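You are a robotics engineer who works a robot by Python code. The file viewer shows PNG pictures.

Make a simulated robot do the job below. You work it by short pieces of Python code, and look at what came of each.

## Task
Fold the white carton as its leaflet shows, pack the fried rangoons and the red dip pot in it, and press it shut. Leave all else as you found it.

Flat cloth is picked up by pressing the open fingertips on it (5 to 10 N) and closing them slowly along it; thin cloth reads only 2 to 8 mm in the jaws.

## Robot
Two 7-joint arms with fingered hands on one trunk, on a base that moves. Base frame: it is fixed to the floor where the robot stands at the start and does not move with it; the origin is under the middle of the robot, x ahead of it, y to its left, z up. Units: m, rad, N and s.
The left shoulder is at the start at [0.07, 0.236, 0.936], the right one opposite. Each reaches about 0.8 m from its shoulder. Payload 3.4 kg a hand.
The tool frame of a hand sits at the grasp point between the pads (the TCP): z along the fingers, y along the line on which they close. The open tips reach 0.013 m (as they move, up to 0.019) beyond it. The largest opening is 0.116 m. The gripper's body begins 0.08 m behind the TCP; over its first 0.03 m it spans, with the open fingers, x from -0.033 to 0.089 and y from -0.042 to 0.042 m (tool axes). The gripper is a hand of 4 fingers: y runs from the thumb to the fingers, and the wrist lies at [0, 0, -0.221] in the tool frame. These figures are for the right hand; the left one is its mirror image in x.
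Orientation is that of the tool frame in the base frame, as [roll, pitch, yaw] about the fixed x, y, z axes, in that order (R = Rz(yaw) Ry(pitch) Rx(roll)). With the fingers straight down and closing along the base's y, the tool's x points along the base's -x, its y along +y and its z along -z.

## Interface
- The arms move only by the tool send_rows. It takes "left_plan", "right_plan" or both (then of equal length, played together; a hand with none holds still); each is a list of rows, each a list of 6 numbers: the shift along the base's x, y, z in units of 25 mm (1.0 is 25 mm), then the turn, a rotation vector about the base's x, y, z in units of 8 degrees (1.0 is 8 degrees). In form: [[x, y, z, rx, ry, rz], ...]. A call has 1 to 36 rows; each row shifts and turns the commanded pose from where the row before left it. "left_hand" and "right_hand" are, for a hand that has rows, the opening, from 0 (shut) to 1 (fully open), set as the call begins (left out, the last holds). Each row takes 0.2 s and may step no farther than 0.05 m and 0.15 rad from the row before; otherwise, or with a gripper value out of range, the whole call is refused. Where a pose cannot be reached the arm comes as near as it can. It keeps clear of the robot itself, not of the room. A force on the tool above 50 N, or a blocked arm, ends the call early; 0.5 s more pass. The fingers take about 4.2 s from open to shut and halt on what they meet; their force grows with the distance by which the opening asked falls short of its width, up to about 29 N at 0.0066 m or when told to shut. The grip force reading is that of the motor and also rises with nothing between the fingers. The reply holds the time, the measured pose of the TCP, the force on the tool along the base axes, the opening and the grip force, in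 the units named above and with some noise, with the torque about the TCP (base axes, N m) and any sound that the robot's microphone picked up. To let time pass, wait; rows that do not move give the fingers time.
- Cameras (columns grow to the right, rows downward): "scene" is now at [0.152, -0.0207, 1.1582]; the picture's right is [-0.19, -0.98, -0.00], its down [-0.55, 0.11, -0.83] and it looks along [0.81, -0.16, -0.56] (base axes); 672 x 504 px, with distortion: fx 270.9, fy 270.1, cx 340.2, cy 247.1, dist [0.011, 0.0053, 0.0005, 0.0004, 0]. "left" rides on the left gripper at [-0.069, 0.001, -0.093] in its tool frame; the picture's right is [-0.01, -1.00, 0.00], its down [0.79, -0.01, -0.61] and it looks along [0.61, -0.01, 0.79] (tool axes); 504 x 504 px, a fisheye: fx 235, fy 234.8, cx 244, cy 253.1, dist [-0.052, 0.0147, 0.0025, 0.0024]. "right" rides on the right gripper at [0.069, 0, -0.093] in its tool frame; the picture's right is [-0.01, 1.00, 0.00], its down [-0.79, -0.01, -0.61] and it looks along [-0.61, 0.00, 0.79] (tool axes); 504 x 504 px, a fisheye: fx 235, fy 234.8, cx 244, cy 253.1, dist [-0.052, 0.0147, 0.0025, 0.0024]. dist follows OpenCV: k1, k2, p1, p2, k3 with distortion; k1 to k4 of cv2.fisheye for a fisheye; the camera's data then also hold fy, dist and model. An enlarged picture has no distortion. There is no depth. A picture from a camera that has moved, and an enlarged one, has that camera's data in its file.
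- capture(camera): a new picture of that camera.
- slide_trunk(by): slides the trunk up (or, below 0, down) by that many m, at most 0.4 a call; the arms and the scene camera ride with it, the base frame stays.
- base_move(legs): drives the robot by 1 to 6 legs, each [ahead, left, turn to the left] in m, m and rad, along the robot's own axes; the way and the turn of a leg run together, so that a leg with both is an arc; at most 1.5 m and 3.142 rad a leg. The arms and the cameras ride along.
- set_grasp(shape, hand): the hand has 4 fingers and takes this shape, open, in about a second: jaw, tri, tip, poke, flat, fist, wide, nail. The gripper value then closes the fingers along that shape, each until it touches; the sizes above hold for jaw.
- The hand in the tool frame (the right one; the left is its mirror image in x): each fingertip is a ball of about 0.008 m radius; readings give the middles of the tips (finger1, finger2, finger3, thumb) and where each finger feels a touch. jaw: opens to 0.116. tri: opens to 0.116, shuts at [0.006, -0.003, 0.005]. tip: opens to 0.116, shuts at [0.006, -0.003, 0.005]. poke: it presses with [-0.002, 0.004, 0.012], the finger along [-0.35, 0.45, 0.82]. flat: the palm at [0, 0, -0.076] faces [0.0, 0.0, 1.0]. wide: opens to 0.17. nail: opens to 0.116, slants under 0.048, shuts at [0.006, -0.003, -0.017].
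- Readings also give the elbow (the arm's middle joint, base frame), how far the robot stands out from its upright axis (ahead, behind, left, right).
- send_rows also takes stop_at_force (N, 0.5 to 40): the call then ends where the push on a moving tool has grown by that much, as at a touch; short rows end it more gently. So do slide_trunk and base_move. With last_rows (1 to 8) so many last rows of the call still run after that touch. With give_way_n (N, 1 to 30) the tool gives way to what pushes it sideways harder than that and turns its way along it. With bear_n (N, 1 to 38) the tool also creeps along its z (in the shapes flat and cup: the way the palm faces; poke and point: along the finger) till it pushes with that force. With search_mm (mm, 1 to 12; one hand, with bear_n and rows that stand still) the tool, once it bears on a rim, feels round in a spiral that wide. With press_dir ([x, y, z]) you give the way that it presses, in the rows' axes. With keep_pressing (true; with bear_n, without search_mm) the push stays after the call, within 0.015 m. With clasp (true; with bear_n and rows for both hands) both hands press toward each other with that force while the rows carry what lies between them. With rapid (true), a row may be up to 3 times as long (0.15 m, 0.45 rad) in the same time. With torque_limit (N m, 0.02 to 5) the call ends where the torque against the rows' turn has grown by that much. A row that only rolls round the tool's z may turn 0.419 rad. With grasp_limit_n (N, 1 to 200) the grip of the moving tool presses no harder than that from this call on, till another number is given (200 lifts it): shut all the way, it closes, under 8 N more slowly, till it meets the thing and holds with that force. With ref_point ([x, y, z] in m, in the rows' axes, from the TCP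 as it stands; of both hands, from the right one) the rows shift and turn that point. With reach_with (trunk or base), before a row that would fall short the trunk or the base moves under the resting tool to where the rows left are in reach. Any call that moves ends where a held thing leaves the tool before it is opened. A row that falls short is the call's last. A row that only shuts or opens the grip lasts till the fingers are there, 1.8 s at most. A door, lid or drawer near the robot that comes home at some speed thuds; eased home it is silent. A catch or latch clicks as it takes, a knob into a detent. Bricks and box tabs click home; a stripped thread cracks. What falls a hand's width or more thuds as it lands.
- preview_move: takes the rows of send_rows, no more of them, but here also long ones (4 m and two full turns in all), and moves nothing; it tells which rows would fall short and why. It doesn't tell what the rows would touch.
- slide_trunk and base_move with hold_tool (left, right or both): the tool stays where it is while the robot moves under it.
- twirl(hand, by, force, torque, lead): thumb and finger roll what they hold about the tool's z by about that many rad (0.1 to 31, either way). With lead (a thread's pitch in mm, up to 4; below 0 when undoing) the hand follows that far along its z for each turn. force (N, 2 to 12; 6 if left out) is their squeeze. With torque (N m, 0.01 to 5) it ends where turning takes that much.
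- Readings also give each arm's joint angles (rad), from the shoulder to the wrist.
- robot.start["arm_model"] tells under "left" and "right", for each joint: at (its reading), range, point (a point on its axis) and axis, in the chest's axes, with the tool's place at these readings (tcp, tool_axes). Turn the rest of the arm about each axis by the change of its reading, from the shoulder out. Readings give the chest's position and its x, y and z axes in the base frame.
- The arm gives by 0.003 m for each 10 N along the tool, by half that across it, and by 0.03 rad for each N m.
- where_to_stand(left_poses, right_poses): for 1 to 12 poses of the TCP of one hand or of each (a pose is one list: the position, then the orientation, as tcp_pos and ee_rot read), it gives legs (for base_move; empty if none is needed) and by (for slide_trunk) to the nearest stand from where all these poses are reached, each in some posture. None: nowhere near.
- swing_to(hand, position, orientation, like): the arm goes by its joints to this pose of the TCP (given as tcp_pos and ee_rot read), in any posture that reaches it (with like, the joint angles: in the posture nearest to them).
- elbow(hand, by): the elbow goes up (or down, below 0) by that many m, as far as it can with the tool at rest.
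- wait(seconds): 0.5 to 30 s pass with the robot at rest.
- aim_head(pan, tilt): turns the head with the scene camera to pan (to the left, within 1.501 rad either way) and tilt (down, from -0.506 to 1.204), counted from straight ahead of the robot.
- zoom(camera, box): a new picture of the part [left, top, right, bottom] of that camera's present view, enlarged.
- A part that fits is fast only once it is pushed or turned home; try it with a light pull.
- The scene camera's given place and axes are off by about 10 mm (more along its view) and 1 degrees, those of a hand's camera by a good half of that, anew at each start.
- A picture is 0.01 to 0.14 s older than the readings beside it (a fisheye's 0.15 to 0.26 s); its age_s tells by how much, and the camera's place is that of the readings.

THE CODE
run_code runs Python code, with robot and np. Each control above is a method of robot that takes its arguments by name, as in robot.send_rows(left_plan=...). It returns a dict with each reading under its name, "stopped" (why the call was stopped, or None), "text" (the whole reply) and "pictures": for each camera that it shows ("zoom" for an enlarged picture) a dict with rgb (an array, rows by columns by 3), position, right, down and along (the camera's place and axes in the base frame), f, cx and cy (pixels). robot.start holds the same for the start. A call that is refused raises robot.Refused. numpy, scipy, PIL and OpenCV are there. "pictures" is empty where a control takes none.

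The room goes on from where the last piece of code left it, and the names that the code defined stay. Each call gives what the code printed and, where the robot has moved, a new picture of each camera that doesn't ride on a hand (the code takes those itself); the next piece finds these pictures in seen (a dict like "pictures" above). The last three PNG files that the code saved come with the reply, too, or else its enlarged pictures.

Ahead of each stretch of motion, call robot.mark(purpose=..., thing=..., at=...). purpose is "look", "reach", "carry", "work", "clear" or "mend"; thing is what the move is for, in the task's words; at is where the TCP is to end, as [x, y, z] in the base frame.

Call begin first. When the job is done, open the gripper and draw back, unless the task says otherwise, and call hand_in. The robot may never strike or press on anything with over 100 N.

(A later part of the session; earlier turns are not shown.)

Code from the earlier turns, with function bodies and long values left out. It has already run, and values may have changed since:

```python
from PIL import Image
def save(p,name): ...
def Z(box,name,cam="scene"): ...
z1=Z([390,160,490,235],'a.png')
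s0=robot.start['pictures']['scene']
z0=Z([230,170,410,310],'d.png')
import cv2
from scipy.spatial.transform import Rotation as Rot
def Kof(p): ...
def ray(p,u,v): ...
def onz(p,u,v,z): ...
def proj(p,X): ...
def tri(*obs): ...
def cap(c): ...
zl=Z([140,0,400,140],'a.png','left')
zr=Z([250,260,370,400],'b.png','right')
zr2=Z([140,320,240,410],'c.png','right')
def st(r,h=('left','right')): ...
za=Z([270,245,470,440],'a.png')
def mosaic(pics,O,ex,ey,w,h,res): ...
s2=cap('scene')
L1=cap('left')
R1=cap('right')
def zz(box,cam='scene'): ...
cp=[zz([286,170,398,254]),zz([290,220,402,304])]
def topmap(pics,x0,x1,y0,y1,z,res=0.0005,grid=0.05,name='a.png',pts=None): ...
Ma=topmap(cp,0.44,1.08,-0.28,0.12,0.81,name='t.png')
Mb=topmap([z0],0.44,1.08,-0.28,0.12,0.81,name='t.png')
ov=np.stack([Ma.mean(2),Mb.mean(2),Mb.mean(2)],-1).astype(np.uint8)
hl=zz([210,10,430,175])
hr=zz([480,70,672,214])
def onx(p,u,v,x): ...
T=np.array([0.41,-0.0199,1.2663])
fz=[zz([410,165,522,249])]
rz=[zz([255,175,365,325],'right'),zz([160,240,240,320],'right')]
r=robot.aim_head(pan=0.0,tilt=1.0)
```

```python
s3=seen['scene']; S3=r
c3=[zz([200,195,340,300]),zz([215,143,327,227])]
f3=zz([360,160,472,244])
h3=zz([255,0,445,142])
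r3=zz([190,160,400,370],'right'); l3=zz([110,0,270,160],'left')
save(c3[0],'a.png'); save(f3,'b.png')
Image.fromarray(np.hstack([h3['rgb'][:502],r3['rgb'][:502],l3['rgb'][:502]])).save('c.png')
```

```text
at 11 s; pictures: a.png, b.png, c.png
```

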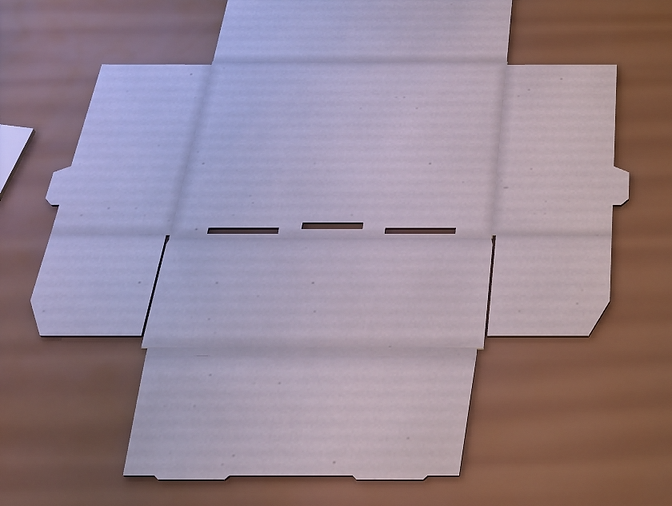

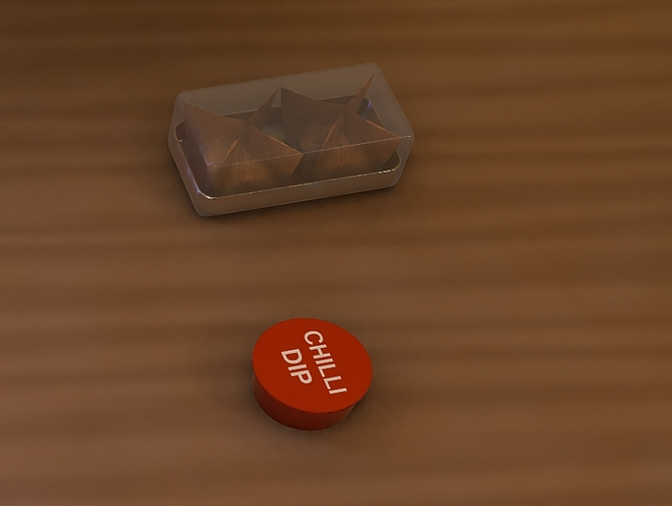

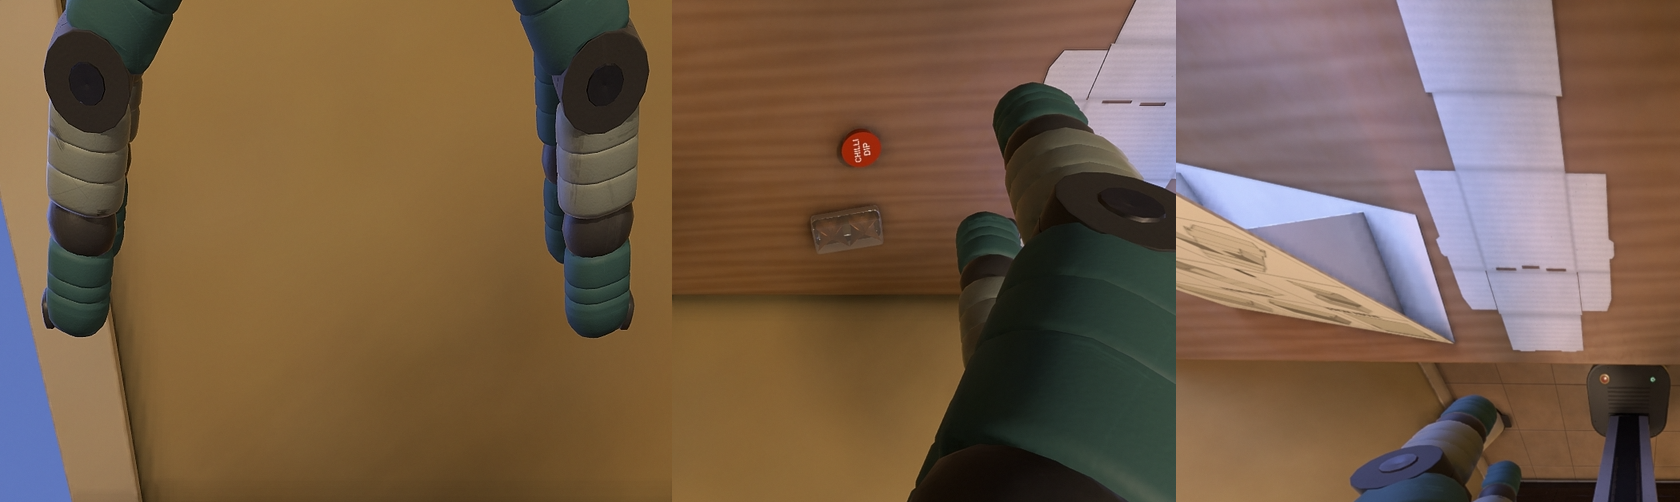

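```python
from scipy.optimize import least_squares
S,Lc,Rc='scene','left','right'
obs={'A':[(S,z0,77,228),(S,cp[0],17,365),(S,c3[0],102,64),(Lc,l3,239,171),(S,za,559,304)],
'B':[(S,z0,503,166),(S,cp[0],580,286),(S,c3[0],617,64),(Rc,zr,125,284),(Rc,rz[0],109,317),(Lc,l3,430,174)],
'C':[(S,z0,239,478),(S,cp[1],208,471),(S,c3[0],123,474),(Lc,zl,246,151),(Rc,rz[0],398,50),(Lc,l3,337,350)],
'D':[(S,z0,554,411),(S,cp[1],577,406),(S,c3[0],459,475),(Lc,zl,348,139),(Rc,rz[0],188,70),(Lc,l3,407,350)],
'E':[(S,z0,104,398),(S,cp[1],48,347),(S,c3[0],39,335),(Lc,zl,193,79),(Lc,l3,294,310)],
'F':[(S,z0,597,307),(S,cp[1],650,248),(S,c3[0],589,335),(Rc,zr,141,129),(Lc,zl,423,46),(Rc,rz[0],115,162),(Lc,l3,429,312),(Rc,r3,391,51)],
'G':[(S,z0,143,104),(S,cp[0],88,132)],
'H':[(S,z0,228,303),(S,cp[1],189,209),(S,c3[0],208,228),(Rc,rz[0],347,206)],
'dip':[(S,z1,423,329),(S,fz[0],280,308),(S,f3,312,365),(Rc,zr2,220,168),(Rc,rz[1],224,161),(Rc,r3,189,149)]}
def Rof(r,h): return Rot.from_euler('xyz',r[h+'_ee_rot']).as_matrix()
def tips(r,h): return np.array(r[h+'_tcp_pos'])+np.array(r[h+'_fingertips'])@Rof(r,h).T
t3=tips(S3,'left')
known=[(S,hl,110,456,T+[-0.019,0.066,-0.005],3),(S,hl,523,434,T+[-0.019,-0.066,-0.005],3),(S,h3,80,308,t3[1],3),(S,h3,598,308,t3[2],3)]
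CAL={c:np.zeros(6) for c in (S,Lc,Rc)}
def fix(p,c,cal=None):
    e=(cal or CAL)[c]; A=np.stack([p['right'],p['down'],p['along']],1); q=dict(p)
    q['position']=p['position']+A@e[:3]; B=A@Rot.from_rotvec(e[3:]).as_matrix()
    q['right'],q['down'],q['along']=B.T; return q
names=list(obs)
def solve(zprior=None):
    def res(x):
        cal={S:x[0:6],Lc:x[6:12],Rc:x[12:18]}; z=x[18]; P=x[19:].reshape(-1,3); out=[]
        for n,X in zip(names,P):
            for c,p,u,v in obs[n]:
                d=np.linalg.norm(X-p['position']); sg=np.hypot(0.8,p['f']*0.0012)
                out+=list((proj(fix(p,c,cal),X)[0]-[u,v])/sg)
            if len(n)==1: out.append((X[2]-z)/0.0003)
        for c,p,u,v,X,sg in known: out+=list((proj(fix(p,c,cal),X)[0]-[u,v])/sg)
        out+=list(x[0:3]/0.01)+list(x[3:6]/0.017)+list(x[6:9]/0.005)+list(x[9:12]/0.01)+list(x[12:15]/0.005)+list(x[15:18]/0.01)
        if zprior: out.append((z-zprior)/0.0005)
        return np.array(out)
    x0=np.concatenate([np.zeros(18),[0.81]]+[onz(*obs[n][0][1:],0.81) for n in names])
    s=least_squares(res,x0,x_scale=0.01); x=s.x
    CAL.update({S:x[0:6],Lc:x[6:12],Rc:x[12:18]}); print(CAL,'z',x[18],'rms',np.sqrt(np.mean(s.fun**2)),'max',np.abs(s.fun).max())
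    cov=np.linalg.inv(s.jac.T@s.jac); print('sd',np.sqrt(np.diag(cov))[18:22])
    return dict(zip(names,x[19:].reshape(-1,3)))
PT=solve(); print(PT)
```

```text
{'scene': array([ 0.0088, -0.0023,  0.0122, -0.0088,  0.0021, -0.0016]), 'left': array([0.0027, 0.0014, 0.0105, 0.0042, 0.012 , 0.008 ]), 'right': array([ 0.0092,  0.0061,  0.0064,  0.0053, -0.0006, -0.0077])} z 0.8219216536287008 rms 0.6248290906907308 max 2.1393223699203068
sd [0.0007 0.0013 0.001  0.0007]
{'A': array([0.7272, 0.0747, 0.8219]), 'B': array([ 0.7573, -0.2159,  0.8219]), 'C': array([ 0.4877, -0.0164,  0.8219]), 'D': array([ 0.5035, -0.1728,  0.8219]), 'E': array([0.5555, 0.0485, 0.822 ]), 'F': array([ 0.5823, -0.2234,  0.8219]), 'G': array([0.9114, 0.039 , 0.8219]), 'H': array([ 0.6258, -0.0166,  0.822 ]), 'dip': array([ 0.7239, -0.4358,  0.8382])}
at 11 s; pictures: none, as the robot has not moved
```

```python
ZT=0.820
e=[onz(fix(s3,S),u,v,ZT) for u,v in [(20,305),(340,306),(660,308)]]; print(e)
yaw=np.arctan2(PT['B'][0]-PT['A'][0],PT['A'][1]-PT['B'][1]); print('blank yaw',yaw)
YAW=0.102
RW=Rot.from_euler('z',YAW).as_matrix(); OW=np.array([e[1][0],e[1][1],ZT]); print(OW)
def B(p): return OW+np.asarray(p,float)@RW.T
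def Wf(p): return (np.asarray(p,float)-OW)@RW
def wpic(p,c=S):
    q=fix(p,c); q['position']=Wf(q['position'])
    for k in ('right','down','along'): q[k]=q[k]@RW
    return q
print({k:Wf(v) for k,v in PT.items()})
ce=zz([200,235,340,340])
M=topmap([wpic(p) for p in c3+[ce]],-0.04,0.56,0.0,0.36,0.002,res=0.0004)
```

```text
[array([0.4219, 0.4107, 0.82  ]), array([ 0.4851, -0.2739,  0.82  ]), array([ 0.553 , -0.9545,  0.82  ])]
blank yaw 0.10320481632873123
[ 0.4851 -0.2739  0.82  ]
{'A': array([0.2763, 0.3222, 0.0019]), 'B': array([0.2766, 0.03  , 0.0019]), 'C': array([0.0287, 0.2559, 0.0019]), 'D': array([0.0286, 0.0987, 0.0019]), 'E': array([0.1028, 0.3136, 0.002 ]), 'F': array([0.1018, 0.0404, 0.0019]), 'G': array([0.4559, 0.2679, 0.0019]), 'H': array([0.1662, 0.2417, 0.002 ]), 'dip': array([ 0.221 , -0.1853,  0.0182])}
at 11 s; pictures: a.png
```

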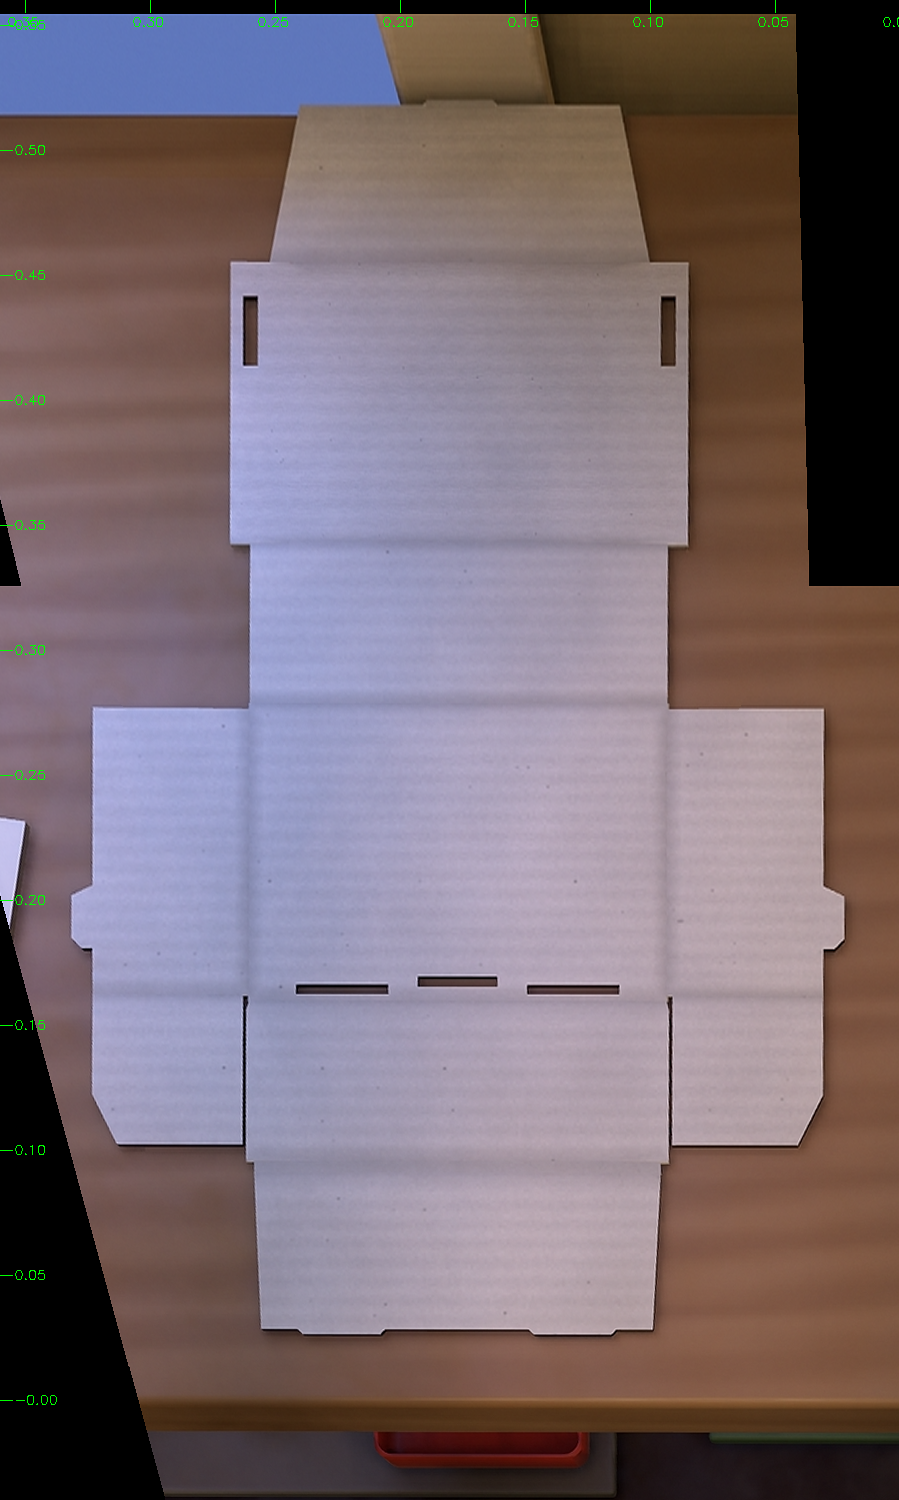

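```python
from scipy.spatial.transform import Slerp
from scipy.ndimage import gaussian_filter1d
LAST=r
CMD={}
def meas(h,r=None):
    r=r or LAST; return Wf(r[h+'_tcp_pos']),RW.T@Rof(r,h)
def sync(*hs):
    for h in hs: CMD[h]=meas(h)
sync('left','right')
R00={'right':np.diag([1.,-1,-1]),'left':np.diag([-1.,1,-1])}
def O(h,tin=0,fwd=0,spin=0,yaw=0):
    """spin about the tool's axis, tilt the fingers inward, tilt them forward, yaw; degrees, mirrored for the left hand"""
    s=1 if h=='right' else -1
    return (Rot.from_euler('z',s*yaw,degrees=True)*Rot.from_euler('y',-fwd,degrees=True)*Rot.from_euler('x',s*tin,degrees=True)*Rot.from_euler('z',s*spin,degrees=True)).as_matrix()@R00[h]
def ang(A,B_): return np.linalg.norm(Rot.from_matrix(B_@A.T).as_rotvec())
def cost(h,wps,step,rs,start=None):
    P=[start or CMD[h]]+[(np.array(p,float),R) for p,R in wps]
    c=[max(np.linalg.norm(b[0]-a[0])/step,ang(a[1],b[1])/rs,1e-4) for a,b in zip(P,P[1:])]
    return P,np.concatenate([[0],np.cumsum(c)])
def path(h,wps,n,step,rs,ease=True,smooth=0,start=None):
    P,c=cost(h,wps,step,rs,start)
    w=np.ones(n)
    if ease and n>=4: w[0]=w[-1]=0.5
    s=np.clip(np.cumsum(w)/w.sum()*c[-1],0,c[-1])
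    pos=np.stack([np.interp(s,c,[p[0][k] for p in P]) for k in range(3)],1)
    for _ in range(smooth):
        q=np.vstack([P[0][0],pos]); pos[:-1]=0.25*q[:-2]+0.5*q[1:-1]+0.25*q[2:]
    Rs=Slerp(c,Rot.from_matrix([p[1] for p in P]))(s).as_matrix()
    return list(zip(pos,Rs))
def torows(start,poses):
    rows=[];p0,R0_=start
    for p,R in poses:
        rows.append([float(x) for x in np.concatenate([RW@(p-p0)/0.025,RW@Rot.from_matrix(R@R0_.T).as_rotvec()/np.radians(8)])]); p0,R0_=p,R
    return rows
def show(r,hs=('left','right')):
    print('t',r['clock'],'stop:',r['stopped'])
    for h in hs:
        p,R=meas(h,r)
        print(' ',h,'p',p,'err',p-CMD[h][0],'%.3f'%ang(R,CMD[h][1]),'F',np.round(np.array(r[h+'_force'])@RW,1),'w',r[h+'_gripper_width'],'g',r[h+'_grip_force'],'q',np.round(r[h+'_joint angles'],2))
    for k in r:
        if k not in robot.start: print('   ',k,r[k])
def plan(left=None,right=None,step=0.035,rs=0.14,ease=True,smooth=0):
    W_={h:w for h,w in (('left',left),('right',right)) if w}
    n=max(int(np.ceil(cost(h,w,step,rs)[1][-1]-1e-6)) for h,w in W_.items()); n=max(n,1)
    if ease and n>=3: n+=1
    return {h:path(h,w,n,step,rs,ease,smooth) for h,w in W_.items()},n
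def go(left=None,right=None,step=0.035,rs=0.14,ease=True,smooth=0,preview=False,still=0,quiet=False,**kw):
    global LAST
    PP,n=plan(left,right,step,rs,ease,smooth)
    for h in PP: PP[h]+= [PP[h][-1]]*still
    n+=still
    if preview:
        k=int(np.ceil(n/36)); idx=list(range(n-1,-1,-k))[::-1]
        r=robot.preview_move(**{h+'_plan':torows(CMD[h],[PP[h][i] for i in idx]) for h in PP}); print(n,'rows:',r['text']); return
    for i in range(0,n,36):
        r=robot.send_rows(**{h+'_plan':torows(CMD[h],PP[h][i:i+36]) for h in PP},**kw); LAST=r
        for h in PP: CMD[h]=PP[h][i:i+36][-1]
        if r['stopped']: break
    if not quiet or r['stopped']: show(r)
    if r['stopped'] or 'bear_n' in kw or 'give_way_n' in kw:
        for h in PP: CMD[h]=(meas(h)[0],CMD[h][1] if ang(meas(h)[1],CMD[h][1])<0.03 else meas(h)[1])
    return r
def mark(purpose,thing,at): robot.mark(purpose=purpose,thing=thing,at=[round(float(x),3) for x in B(at)])
print(CMD)
Lw=[([0.2,0.17,0.16],O('left')),([0.232,0.195,0.04],O('left'))]
Rw=[([0.01,-0.27,0.27],O('right',tin=15,spin=-90)),([-0.035,-0.21,0.08],O('right',tin=50,spin=10))]
go(Lw,Rw,smooth=2,preview=True)
print(O('right',tin=50,spin=10))
```

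```text
{'left': (array([ 0.0657, -0.0095,  0.4464]), array([[-1.    , -0.0006, -0.002 ],
       [-0.0006,  1.    ,  0.0016],
       [ 0.002 ,  0.0016, -1.    ]])), 'right': (array([ 0.0232, -0.2892,  0.4167]), array([[-1.    ,  0.0004, -0.001 ],
       [ 0.0004,  1.    ,  0.0026],
       [ 0.001 ,  0.0026, -1.    ]]))}
26 rows: every row is in reach
left fingertips at the last pose, as now bent (base frame): [[0.706, 0.013, 0.856], [0.668, 0.009, 0.856], [0.681, -0.123, 0.855], [0.719, -0.119, 0.856]]
right fingertips at the last pose, as now bent (base frame): [[0.504, -0.518, 0.85], [0.467, -0.526, 0.845], [0.436, -0.446, 0.945], [0.473, -0.438, 0.95]]
[[ 0.9848  0.1736  0.    ]
 [ 0.1116 -0.633   0.766 ]
 [ 0.133  -0.7544 -0.6428]]
at 11 s; pictures: scene
```

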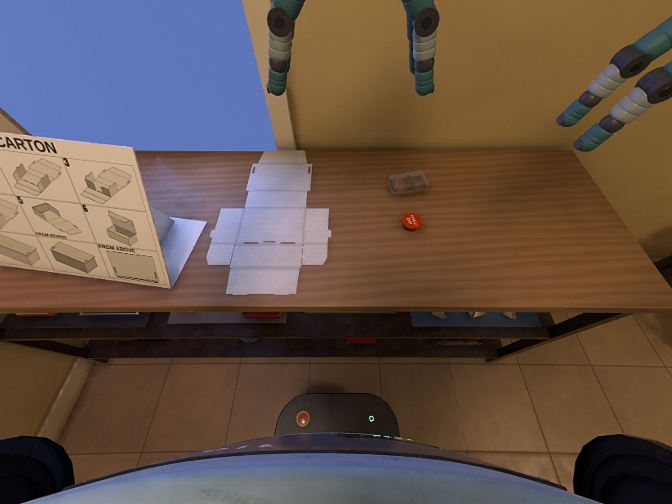

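```python
mark("reach","white carton",[0.232,0.195,0.02])
Rw[-1]=([-0.035,-0.21,0.05],O('right',tin=50,spin=10))
r=go(Lw,Rw,smooth=2,left_hand=0.6,right_hand=0.0)
print(r['left_fingertips'],r['right_fingertips'])
r=go([([0.232,0.195,0.005],O('left'))],step=0.003,ease=False,stop_at_force=3)
print(Wf(tips(r,'left'))); print(Wf(r['left_elbow']),Wf(r['right_elbow']))
```

```text
t 17.5 stop: None
  left p [0.2302 0.1972 0.0411] err [-0.0018  0.0022  0.0011] 0.003 F [-0.3  0.4 -0.4] w 0.0694 g 0.0 q [ 1.44  0.47 -1.81  1.1  -1.54  1.25 -0.93]
  right p [-0.0348 -0.211   0.0486] err [ 0.0002 -0.001  -0.0014] 0.007 F [ 0.4  0.9 -1.2] w 0.0 g 3.4 q [ 1.6   1.55 -2.32  2.04 -0.77  0.74 -1.97]
    left joints allow a turn about the tool's z of [1.92, -3.84]
    right joints allow a turn about the tool's z of [4.887, -1.047]
[[-0.0191, 0.043, 0.0057], [0.0193, 0.0428, 0.005], [0.0179, -0.0432, 0.0048], [-0.0194, -0.0422, 0.0051]] [[0.0191, 0.0074, 0.0039], [-0.0191, 0.0067, 0.004], [-0.0192, -0.0071, 0.004], [0.0187, -0.0054, 0.0036]]
t 20.3 stop: stopped in row 11 (left hand): the force on the tool changed by as much as was asked; the commanded pose now lies on the row's line, as far along as the tool got
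  left p [0.23   0.1965 0.0149] err [-0.002   0.0015  0.0099] 0.003 F [-0.5 -1.   0.4] w 0.0696 g 0.0 q [ 1.4   0.44 -1.82  1.04 -1.55  1.22 -0.96]
  right p [-0.0346 -0.211   0.0485] err [ 0.0004 -0.001  -0.0015] 0.005 F [-1.5 -0.3  0.3] w 0.0 g 2.8 q [ 1.6   1.55 -2.32  2.04 -0.77  0.74 -1.96]
    left joints allow a turn about the tool's z of [1.92, -3.84]
    stopped in row 11 (left hand) the force on the tool changed by as much as was asked; the commanded pose now lies on the row's line, as far along as the tool got
[[0.2491 0.2394 0.0092]
 [0.2107 0.2393 0.01  ]
 [0.212  0.1533 0.0101]
 [0.249  0.1533 0.0094]]
[-0.0219  0.338   0.339 ] [-0.2463 -0.4962  0.3788]
at 20 s; pictures: scene
```

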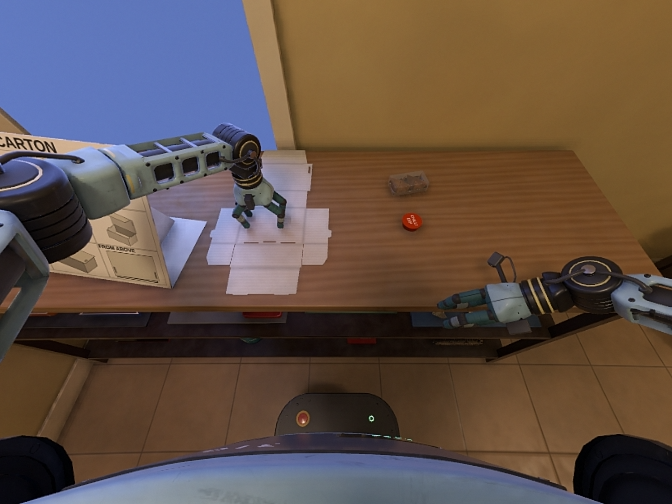

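```python
def rows_call(poses,**kw):
    global LAST
    r=robot.send_rows(**{h+'_plan':torows(CMD[h],poses[h]) for h in poses},**kw); LAST=r
    for h in poses: CMD[h]=poses[h][-1]
    show(r)
    if r['stopped'] or 'bear_n' in kw or 'give_way_n' in kw:
        for h in poses: CMD[h]=(meas(h)[0],CMD[h][1] if ang(meas(h)[1],CMD[h][1])<0.03 else meas(h)[1])
    return r
p0=CMD['left'][0]; p1=p0+[-0.18,-0.177,0]
mark("carry","white carton",p1)
PP,n=plan([(p1,O('left'))],step=0.016)
r=rows_call({'left':[CMD['left']]*3+PP['left']},bear_n=7,keep_pressing=True)
def view(u0=-0.18,u1=0.2,v0=-0.25,v1=0.25,z0=0,z1=0.1,name='b.png',cam='scene'):
    s=wpic(cap(cam),cam); uv=proj(s,[[a,b,c] for a in (u0,u1) for b in (v0,v1) for c in (z0,z1)])
    H_,W_=s['rgb'].shape[:2]
    lo=np.maximum(uv.min(0),0); hi=np.minimum(uv.max(0),[W_,H_])
    p=wpic(zz([lo[0],lo[1],hi[0],hi[1]],cam),cam)
    if name: save(p,name)
    return p
v=view(-0.17,0.17,-0.18,0.18,0,0.01); M=topmap([v],-0.18,0.18,-0.2,0.2,0.002,res=0.0005)
vh=view(-0.09,0.05,-0.33,-0.19,0.03,0.14,name='c.png')
```

```text
t 24.7 stop: None
  left p [0.0501 0.0199 0.0162] err [0.0001 0.0004 0.0013] 0.002 F [2.  2.5 5.6] w 0.0694 g 0.1 q [ 1.4   0.29 -1.88  1.69 -1.79  1.24 -0.11]
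  right p [-0.0349 -0.2112  0.0487] err [ 0.0001 -0.0012 -0.0013] 0.005 F [-0.8  0.4  0.6] w 0.0 g 3.5 q [ 1.6   1.54 -2.32  2.04 -0.77  0.74 -1.96]
    left_still pressing with 7
    left_touch [None, [0.0187, 0.0467, 0.0133], [0.0182, -0.0466, 0.0127], [-0.0184, -0.0467, 0.0128]]
    left joints allow a turn about the tool's z of [2.793, -3.665]
at 25 s; pictures: scene, b.png, a.png, c.png
```

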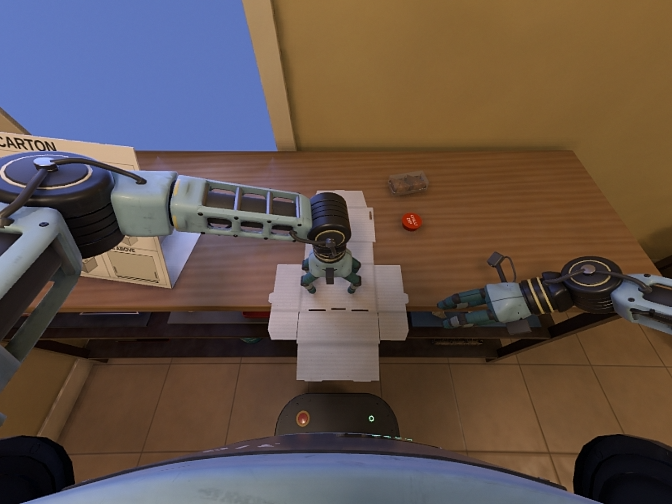

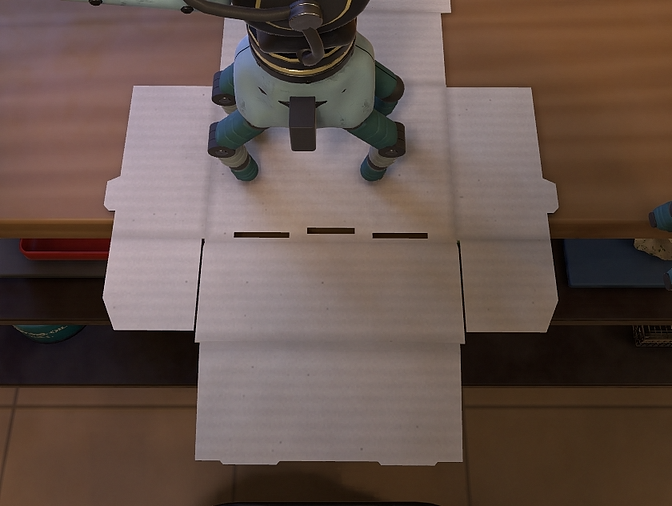

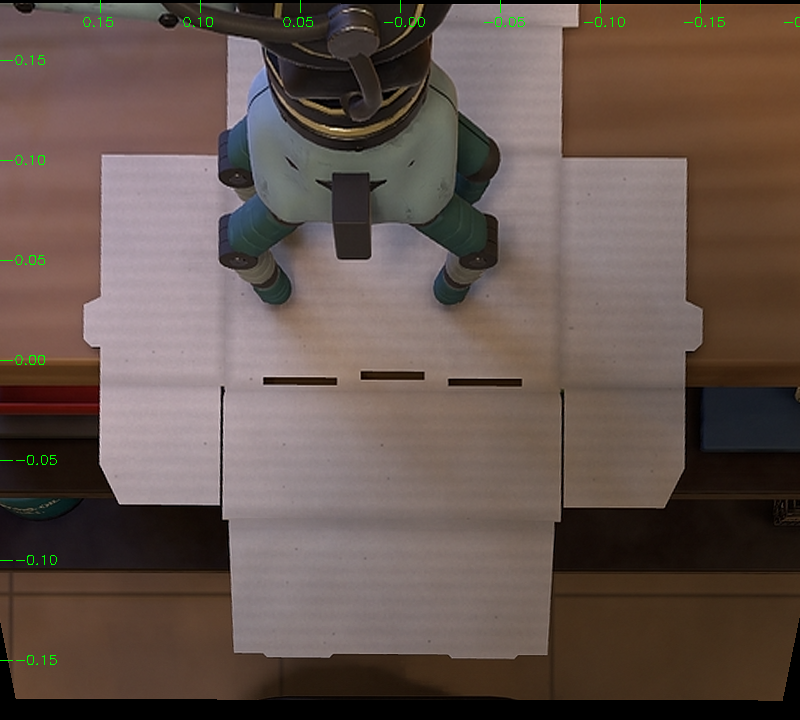

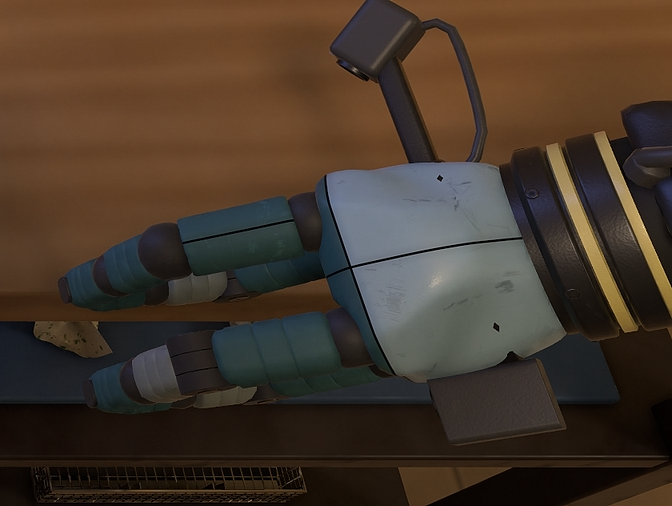

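```python
R2=cap('right'); L2=cap('left')
def toolmap(p,h,r,x,name):
    q=fix(p,h); R=Rof(r,h); T_=np.array(r[h+'_tcp_pos'])
    M=mosaic([q],T_+R@[x,-0.08,0.03],R[:,1],-R[:,2],0.16,0.13,0.00025).copy()
    for y in np.arange(-0.08,0.081,0.02): u=int((y+0.08)/0.00025); cv2.line(M,(u,0),(u,520),(0,255,0),1); cv2.putText(M,'%.2f'%y,(u+2,12),0,0.4,(255,255,0),1)
    for z in np.arange(-0.1,0.03,0.02): v=int((0.03-z)/0.00025); cv2.line(M,(0,v),(640,v),(0,255,0),1); cv2.putText(M,'%.2f'%z,(2,v-2),0,0.4,(255,255,0),1)
    return M
Image.fromarray(np.hstack([toolmap(R2,'right',LAST,0.019,''),toolmap(L2,'left',LAST,-0.019,'')])).save('a.png')
Image.fromarray(np.hstack([R2['rgb'],L2['rgb']])).save('b.png')
```

```text
at 25 s; pictures: a.png, b.png
```

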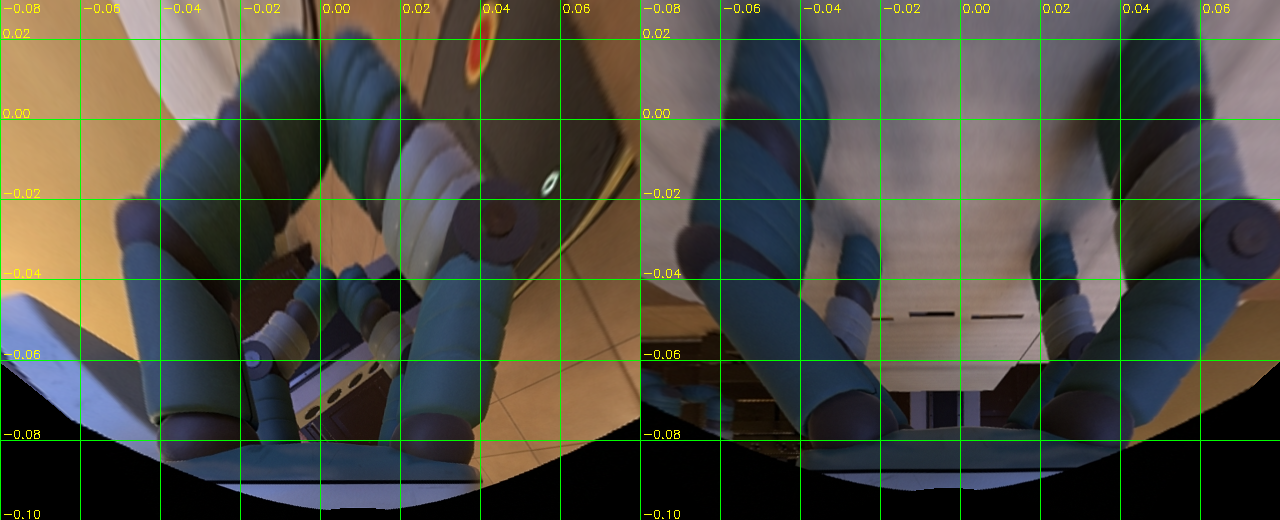

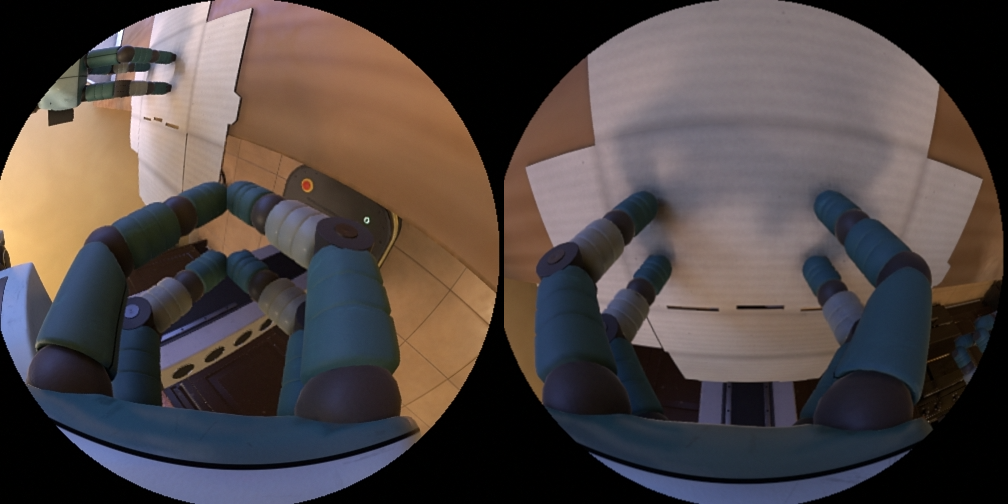

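```python
CU,CV=-0.0148,0.0037   # front crease, centre line
HW=0.0836
def tipoff(h,w,far=True,y=+1): return np.array([(0.019 if far else -0.019)*(1 if h=='right' else -1),y*(w/2+0.008),0.005])
def wallpose(h,th,R,w=0.02,u=-0.021,rho=0.055,gap=0.0):
    s=1 if h=='right' else -1; t=np.radians(th)
    e=np.array([0,-s*np.cos(t),np.sin(t)]); n=np.array([0,s*np.sin(t),np.cos(t)])
    c=np.array([u,CV-s*HW,0.001])+rho*e-(0.009+gap)*n
    return c-R@tipoff(h,w),R
Rr=O('right',tin=50,spin=5)
pa=wallpose('right',0,Rr,rho=0.082,gap=0.004); pb=wallpose('right',0,Rr,gap=0.004)
print(pa[0],pb[0])
mark("reach","right side wall of the carton",pb[0])
r=go(right=[pa,pb],step=0.012,right_hand=0.02/0.116,smooth=1)
print(Wf(tips(r,'right')))
save(cap('right'),'a.png'); v=view(-0.1,0.12,-0.25,0.0,0,0.05)
```

```text
[-0.0415 -0.1553  0.0037] [-0.0415 -0.1283  0.0037]
t 28.2 stop: None
  left p [0.0498 0.0182 0.0157] err [-0.0003 -0.0017 -0.0005] 0.002 F [ 1.2 -0.2  6.5] w 0.0682 g 0.1 q [ 1.4   0.29 -1.88  1.69 -1.79  1.24 -0.11]
  right p [-0.0414 -0.1284  0.0027] err [ 0.0001 -0.0001 -0.001 ] 0.005 F [-0.9  0.5 -0.1] w 0.0201 g 0.1 q [ 1.28  1.26 -2.17  2.05 -0.77  0.41 -1.83]
    left_still pressing with 7
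    left_touch [[-0.0194, 0.0466, 0.0133], [0.0197, 0.0472, 0.0127], [0.0189, -0.047, 0.0135], None]
    right joints allow a turn about the tool's z of [5.236, -1.222]
[[-0.021  -0.1347 -0.013 ]
 [-0.0587 -0.1375 -0.0155]
 [-0.0621 -0.1141  0.0124]
 [-0.0249 -0.1119  0.0147]]
at 28 s; pictures: scene, a.png, b.png
```

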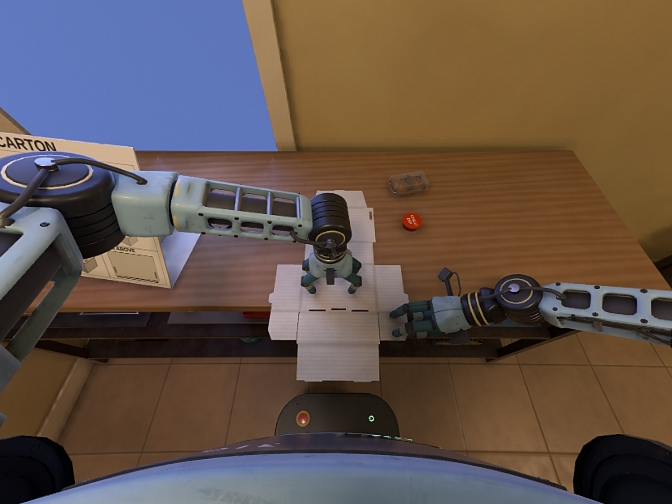

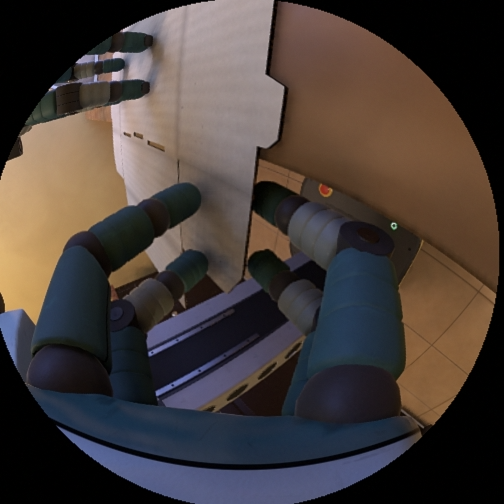

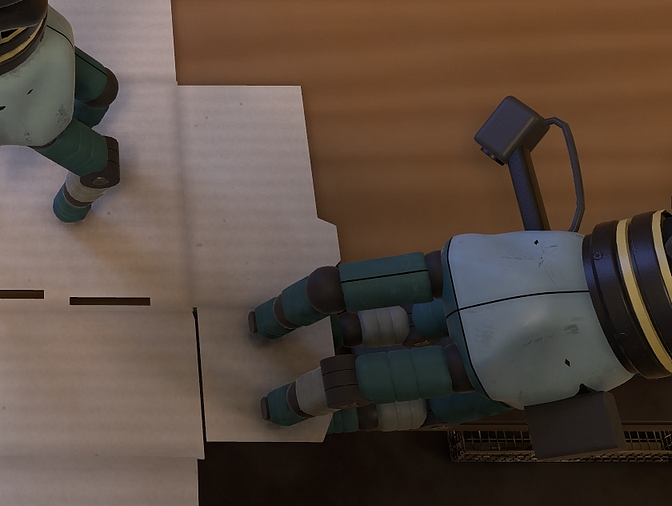

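```python
def wallarc(h,ths,**k): return [wallpose(h,t,O(h,tin=np.interp(t,[0,60,130],[50,50,25]),spin=5),rho=np.interp(t,[0,40],[0.054,0.051]),**k) for t in ths]
wp=wallarc('right',np.arange(0,111,5))
mark("work","right side wall of the carton",wp[-1][0])
r=go(right=wp,step=0.007)
print(Wf(tips(r,'right')))
save(cap('right'),'a.png'); v=view(-0.1,0.12,-0.2,0.05,0,0.05)
```

```text
t 32.3 stop: None
  left p [0.0493 0.0171 0.0153] err [-0.0008 -0.0027 -0.0009] 0.004 F [ 0.8 -0.1  6.2] w 0.0685 g 0.1 q [ 1.4   0.29 -1.88  1.69 -1.79  1.24 -0.11]
  right p [-0.0423 -0.0599  0.0638] err [-0.0008 -0.0001 -0.0011] 0.007 F [-0.2 -1.1  0.7] w 0.0201 g 0.0 q [ 1.53  1.03 -2.11  2.35 -1.87  0.63 -0.34]
    left_still pressing with 7
    left_touch [[-0.0189, 0.0476, 0.0128], [0.0177, 0.0471, 0.0128], [0.0178, -0.0476, 0.013], None]
    right_touch [[0.0199, 0.0136, 0.0097], None, None, None]
    right joints allow a turn about the tool's z of [3.491, -2.793]
[[-0.0209 -0.0705  0.0518]
 [-0.0596 -0.0741  0.0493]
 [-0.063  -0.0433  0.0686]
 [-0.0258 -0.0404  0.0703]]
at 32 s; pictures: scene, a.png, b.png
```

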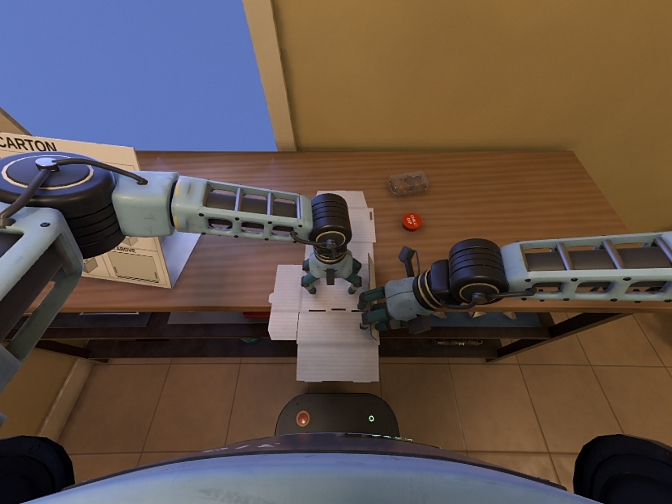

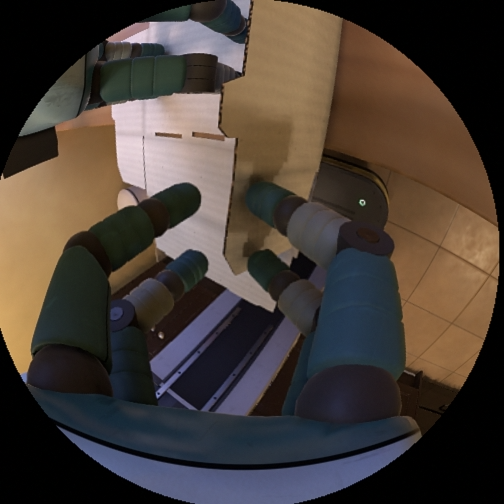

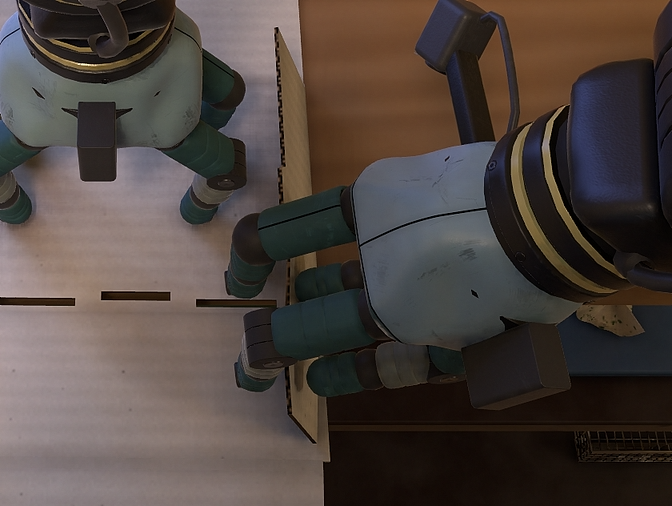

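```python
def wallang(p,h,u,v,uc=0.117,rho=0.0628):
    s=1 if h=='right' else -1; th=np.arange(0,170,0.25); t=np.radians(th)
    X=np.stack([np.full_like(t,CU+uc),CV-s*HW-s*rho*np.cos(t),0.001+rho*np.sin(t)],1)
    d=np.linalg.norm(proj(p,X)-[u,v],axis=1); return th[d.argmin()],d.min().round(1)
print(wallang(v,'right',276,27))
wp=wallarc('right',np.arange(105,79,-5))
mark("work","right side wall of the carton",wp[-1][0])
r=go(right=wp,step=0.008)
save(cap('right'),'a.png'); v=view(-0.1,0.12,-0.2,0.05,0,0.05)
```

```text
(np.float64(106.75), np.float64(4.2))
t 33.9 stop: None
  left p [0.0493 0.0172 0.0153] err [-0.0008 -0.0026 -0.0009] 0.002 F [-0.7  1.2  6.2] w 0.0691 g 0.0 q [ 1.4   0.29 -1.88  1.69 -1.79  1.24 -0.11]
  right p [-0.0423 -0.0885  0.0638] err [-0.0008  0.0006 -0.0006] 0.005 F [-0.9 -0.6  0.5] w 0.0203 g 0.1 q [ 1.47  1.25 -2.14  2.3  -1.47  0.49 -0.92]
    left_still pressing with 7
    left_touch [[-0.0188, 0.0462, 0.013], None, [0.019, -0.0467, 0.0131], None]
    right_touch [[0.0203, 0.0126, 0.0084], None, None, None]
    right joints allow a turn about the tool's z of [4.014, -2.094]
at 34 s; pictures: scene, a.png, b.png
```

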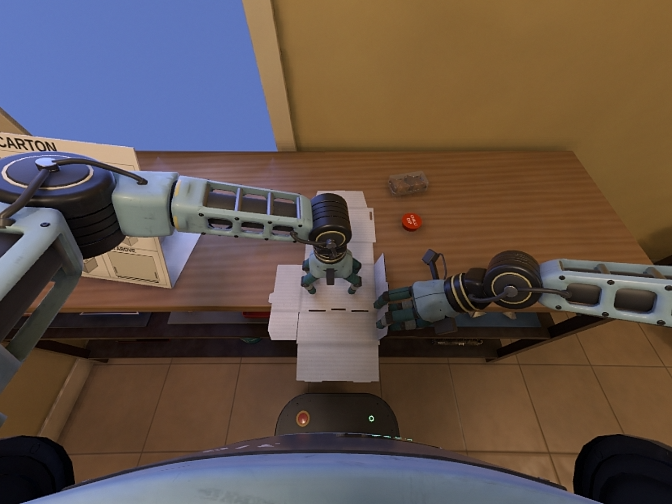

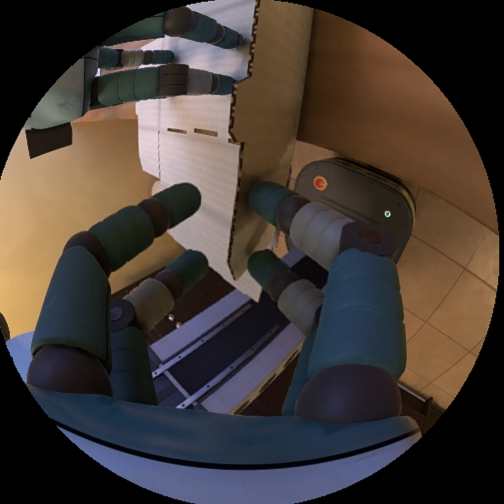

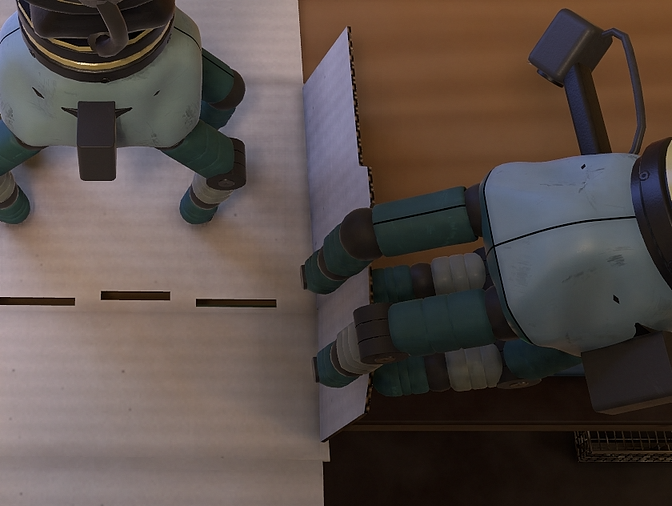

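```python
print(wallang(v,'right',349,27))
for t in (68,58,48,38):
    r=go(right=wallarc('right',[t+5,t]),step=0.006,still=4,quiet=True)
    print(t,np.array(r['right_force'])@RW,r.get('right_touch'),[ (k,r[k]) for k in r if 'mean' in k])
    if not r.get('right_touch'): break
save(cap('right'),'a.png'); v=view(-0.1,0.12,-0.2,0.05,0,0.05)
```

```text
(np.float64(74.75), np.float64(4.9))
68 [-0.2679  0.329  -0.3   ] None [('left_mean force', [-0.17, 0.93, 6.82]), ('right_mean force', [0.22, -0.34, -0.19])]
at 35 s; pictures: scene, a.png, b.png
```

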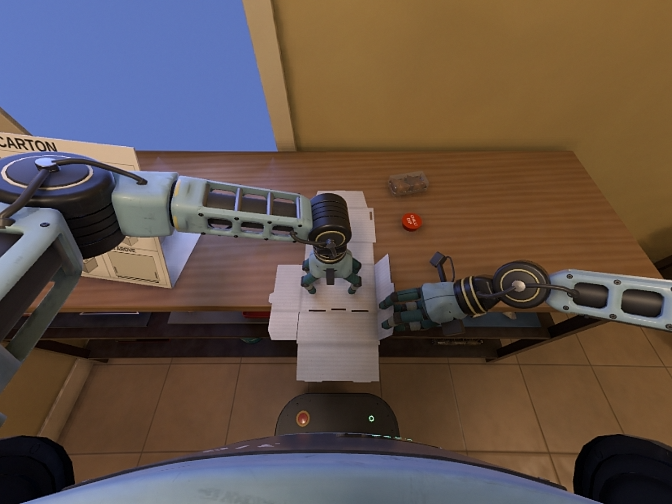

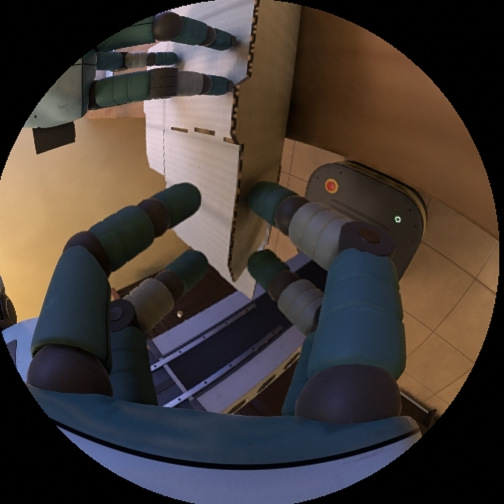

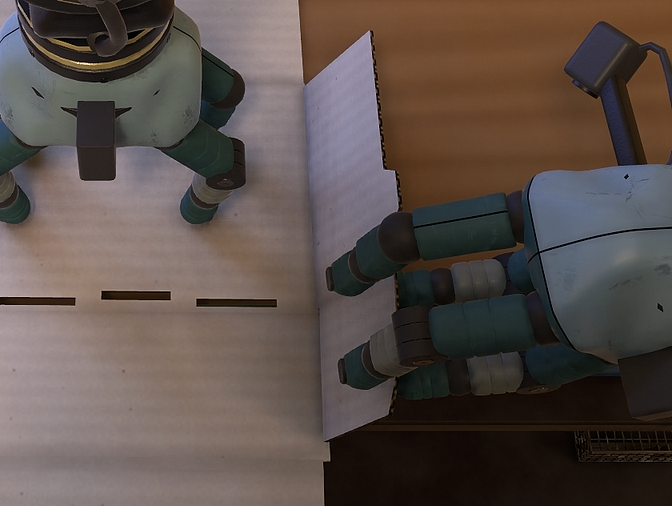

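```python
print(wallang(v,'right',371,31))
r=go(right=wallarc('right',[62,56,50]),step=0.006)
save(cap('right'),'a.png'); v=view(-0.1,0.12,-0.2,0.05,0,0.05)
```

```text
(np.float64(64.0), np.float64(4.5))
t 36.5 stop: None
  left p [0.0493 0.0173 0.0156] err [-0.0008 -0.0025 -0.0006] 0.005 F [0.1 0.5 7.2] w 0.07 g 0.1 q [ 1.4   0.29 -1.88  1.69 -1.79  1.24 -0.11]
  right p [-0.0437 -0.1136  0.0487] err [-0.0022 -0.0006 -0.0013] 0.005 F [-0.8 -0.1 -0.3] w 0.0206 g 0.0 q [ 1.3   1.34 -2.05  2.2  -1.04  0.47 -1.49]
    left_still pressing with 7
    left_touch [[-0.0172, 0.047, 0.0127], None, [0.0195, -0.0469, 0.0127], [-0.0203, -0.0459, 0.0138]]
    right joints allow a turn about the tool's z of [4.712, -1.571]
at 37 s; pictures: scene, a.png, b.png
```

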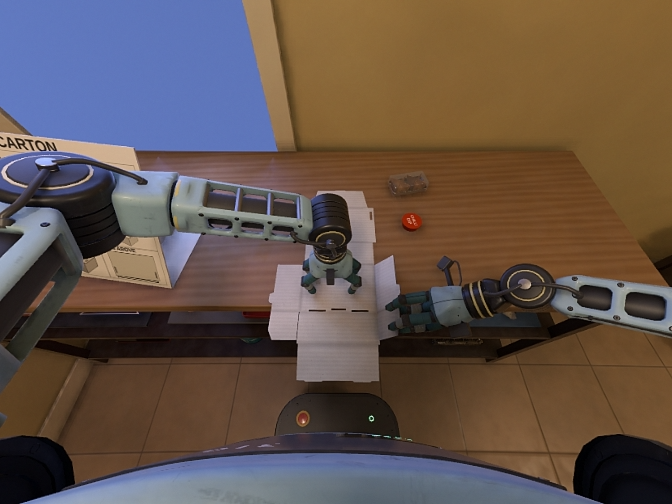

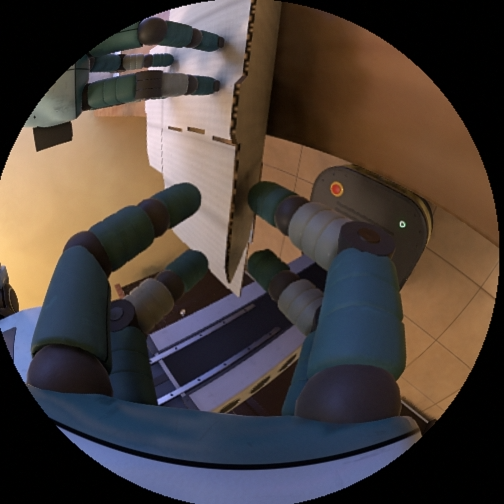

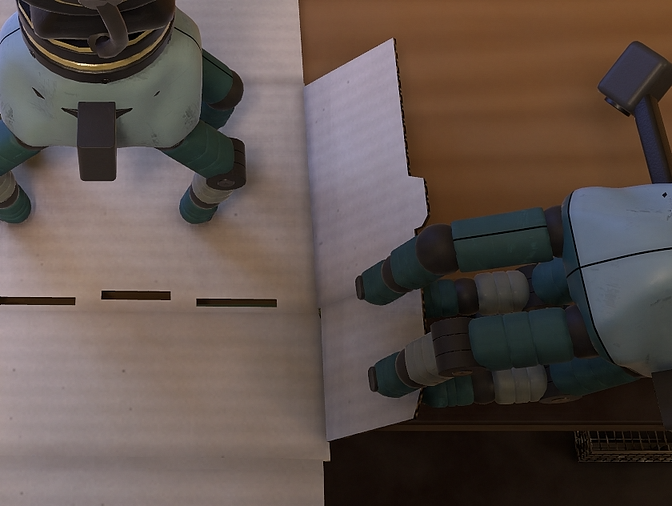

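```python
print(wallang(v,'right',393,39))
mark("reach","carton floor, to hold it down",[0.068,0.054,0.015])
pl=meas('left')[0]; CMD['left']=(pl,CMD['left'][1])
r=go(left=[(pl+[0,0,0.012],O('left')),([0.068,0.054,0.027],O('left')),([0.068,0.054,0.019],O('left'))],step=0.007,left_hand=0.022/0.116,smooth=1)
r=rows_call({'left':[CMD['left']]*4},bear_n=7,keep_pressing=True)
```

```text
(np.float64(51.0), np.float64(4.7))
t 39.0 stop: None
  left p [0.0688 0.0537 0.0163] err [ 0.0008 -0.0003 -0.0027] 0.002 F [-0.4 -0.5 -0.5] w 0.0227 g 0.1 q [ 1.41  0.4  -1.88  1.71 -1.78  1.23 -0.2 ]
  right p [-0.0435 -0.1136  0.0484] err [-0.002  -0.0007 -0.0016] 0.003 F [ 0.8  0.5 -0.1] w 0.0206 g 0.0 q [ 1.3   1.34 -2.06  2.2  -1.04  0.47 -1.49]
    left joints allow a turn about the tool's z of [2.793, -3.316]
t 40.0 stop: None
  left p [0.0677 0.054  0.0152] err [-0.0003  0.     -0.0038] 0.001 F [0.5 0.3 6.8] w 0.0234 g 0.0 q [ 1.41  0.4  -1.88  1.7  -1.78  1.23 -0.2 ]
  right p [-0.0438 -0.1136  0.0483] err [-0.0023 -0.0006 -0.0017] 0.003 F [ 0.3 -0.  -0.8] w 0.0206 g 0.2 q [ 1.3   1.34 -2.06  2.2  -1.04  0.47 -1.49]
    left_mean force [0.21, 0.15, 5.44]
    left_still pressing with 7
    left_touch [[-0.0183, 0.0208, 0.0137], [0.0181, 0.0203, 0.0138], [0.019, -0.0202, 0.0142], [-0.0217, -0.0197, 0.0139]]
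    right_mean force [-0.55, 0.15, 0.07]
    left joints allow a turn about the tool's z of [2.793, -3.316]
at 40 s; pictures: scene
```

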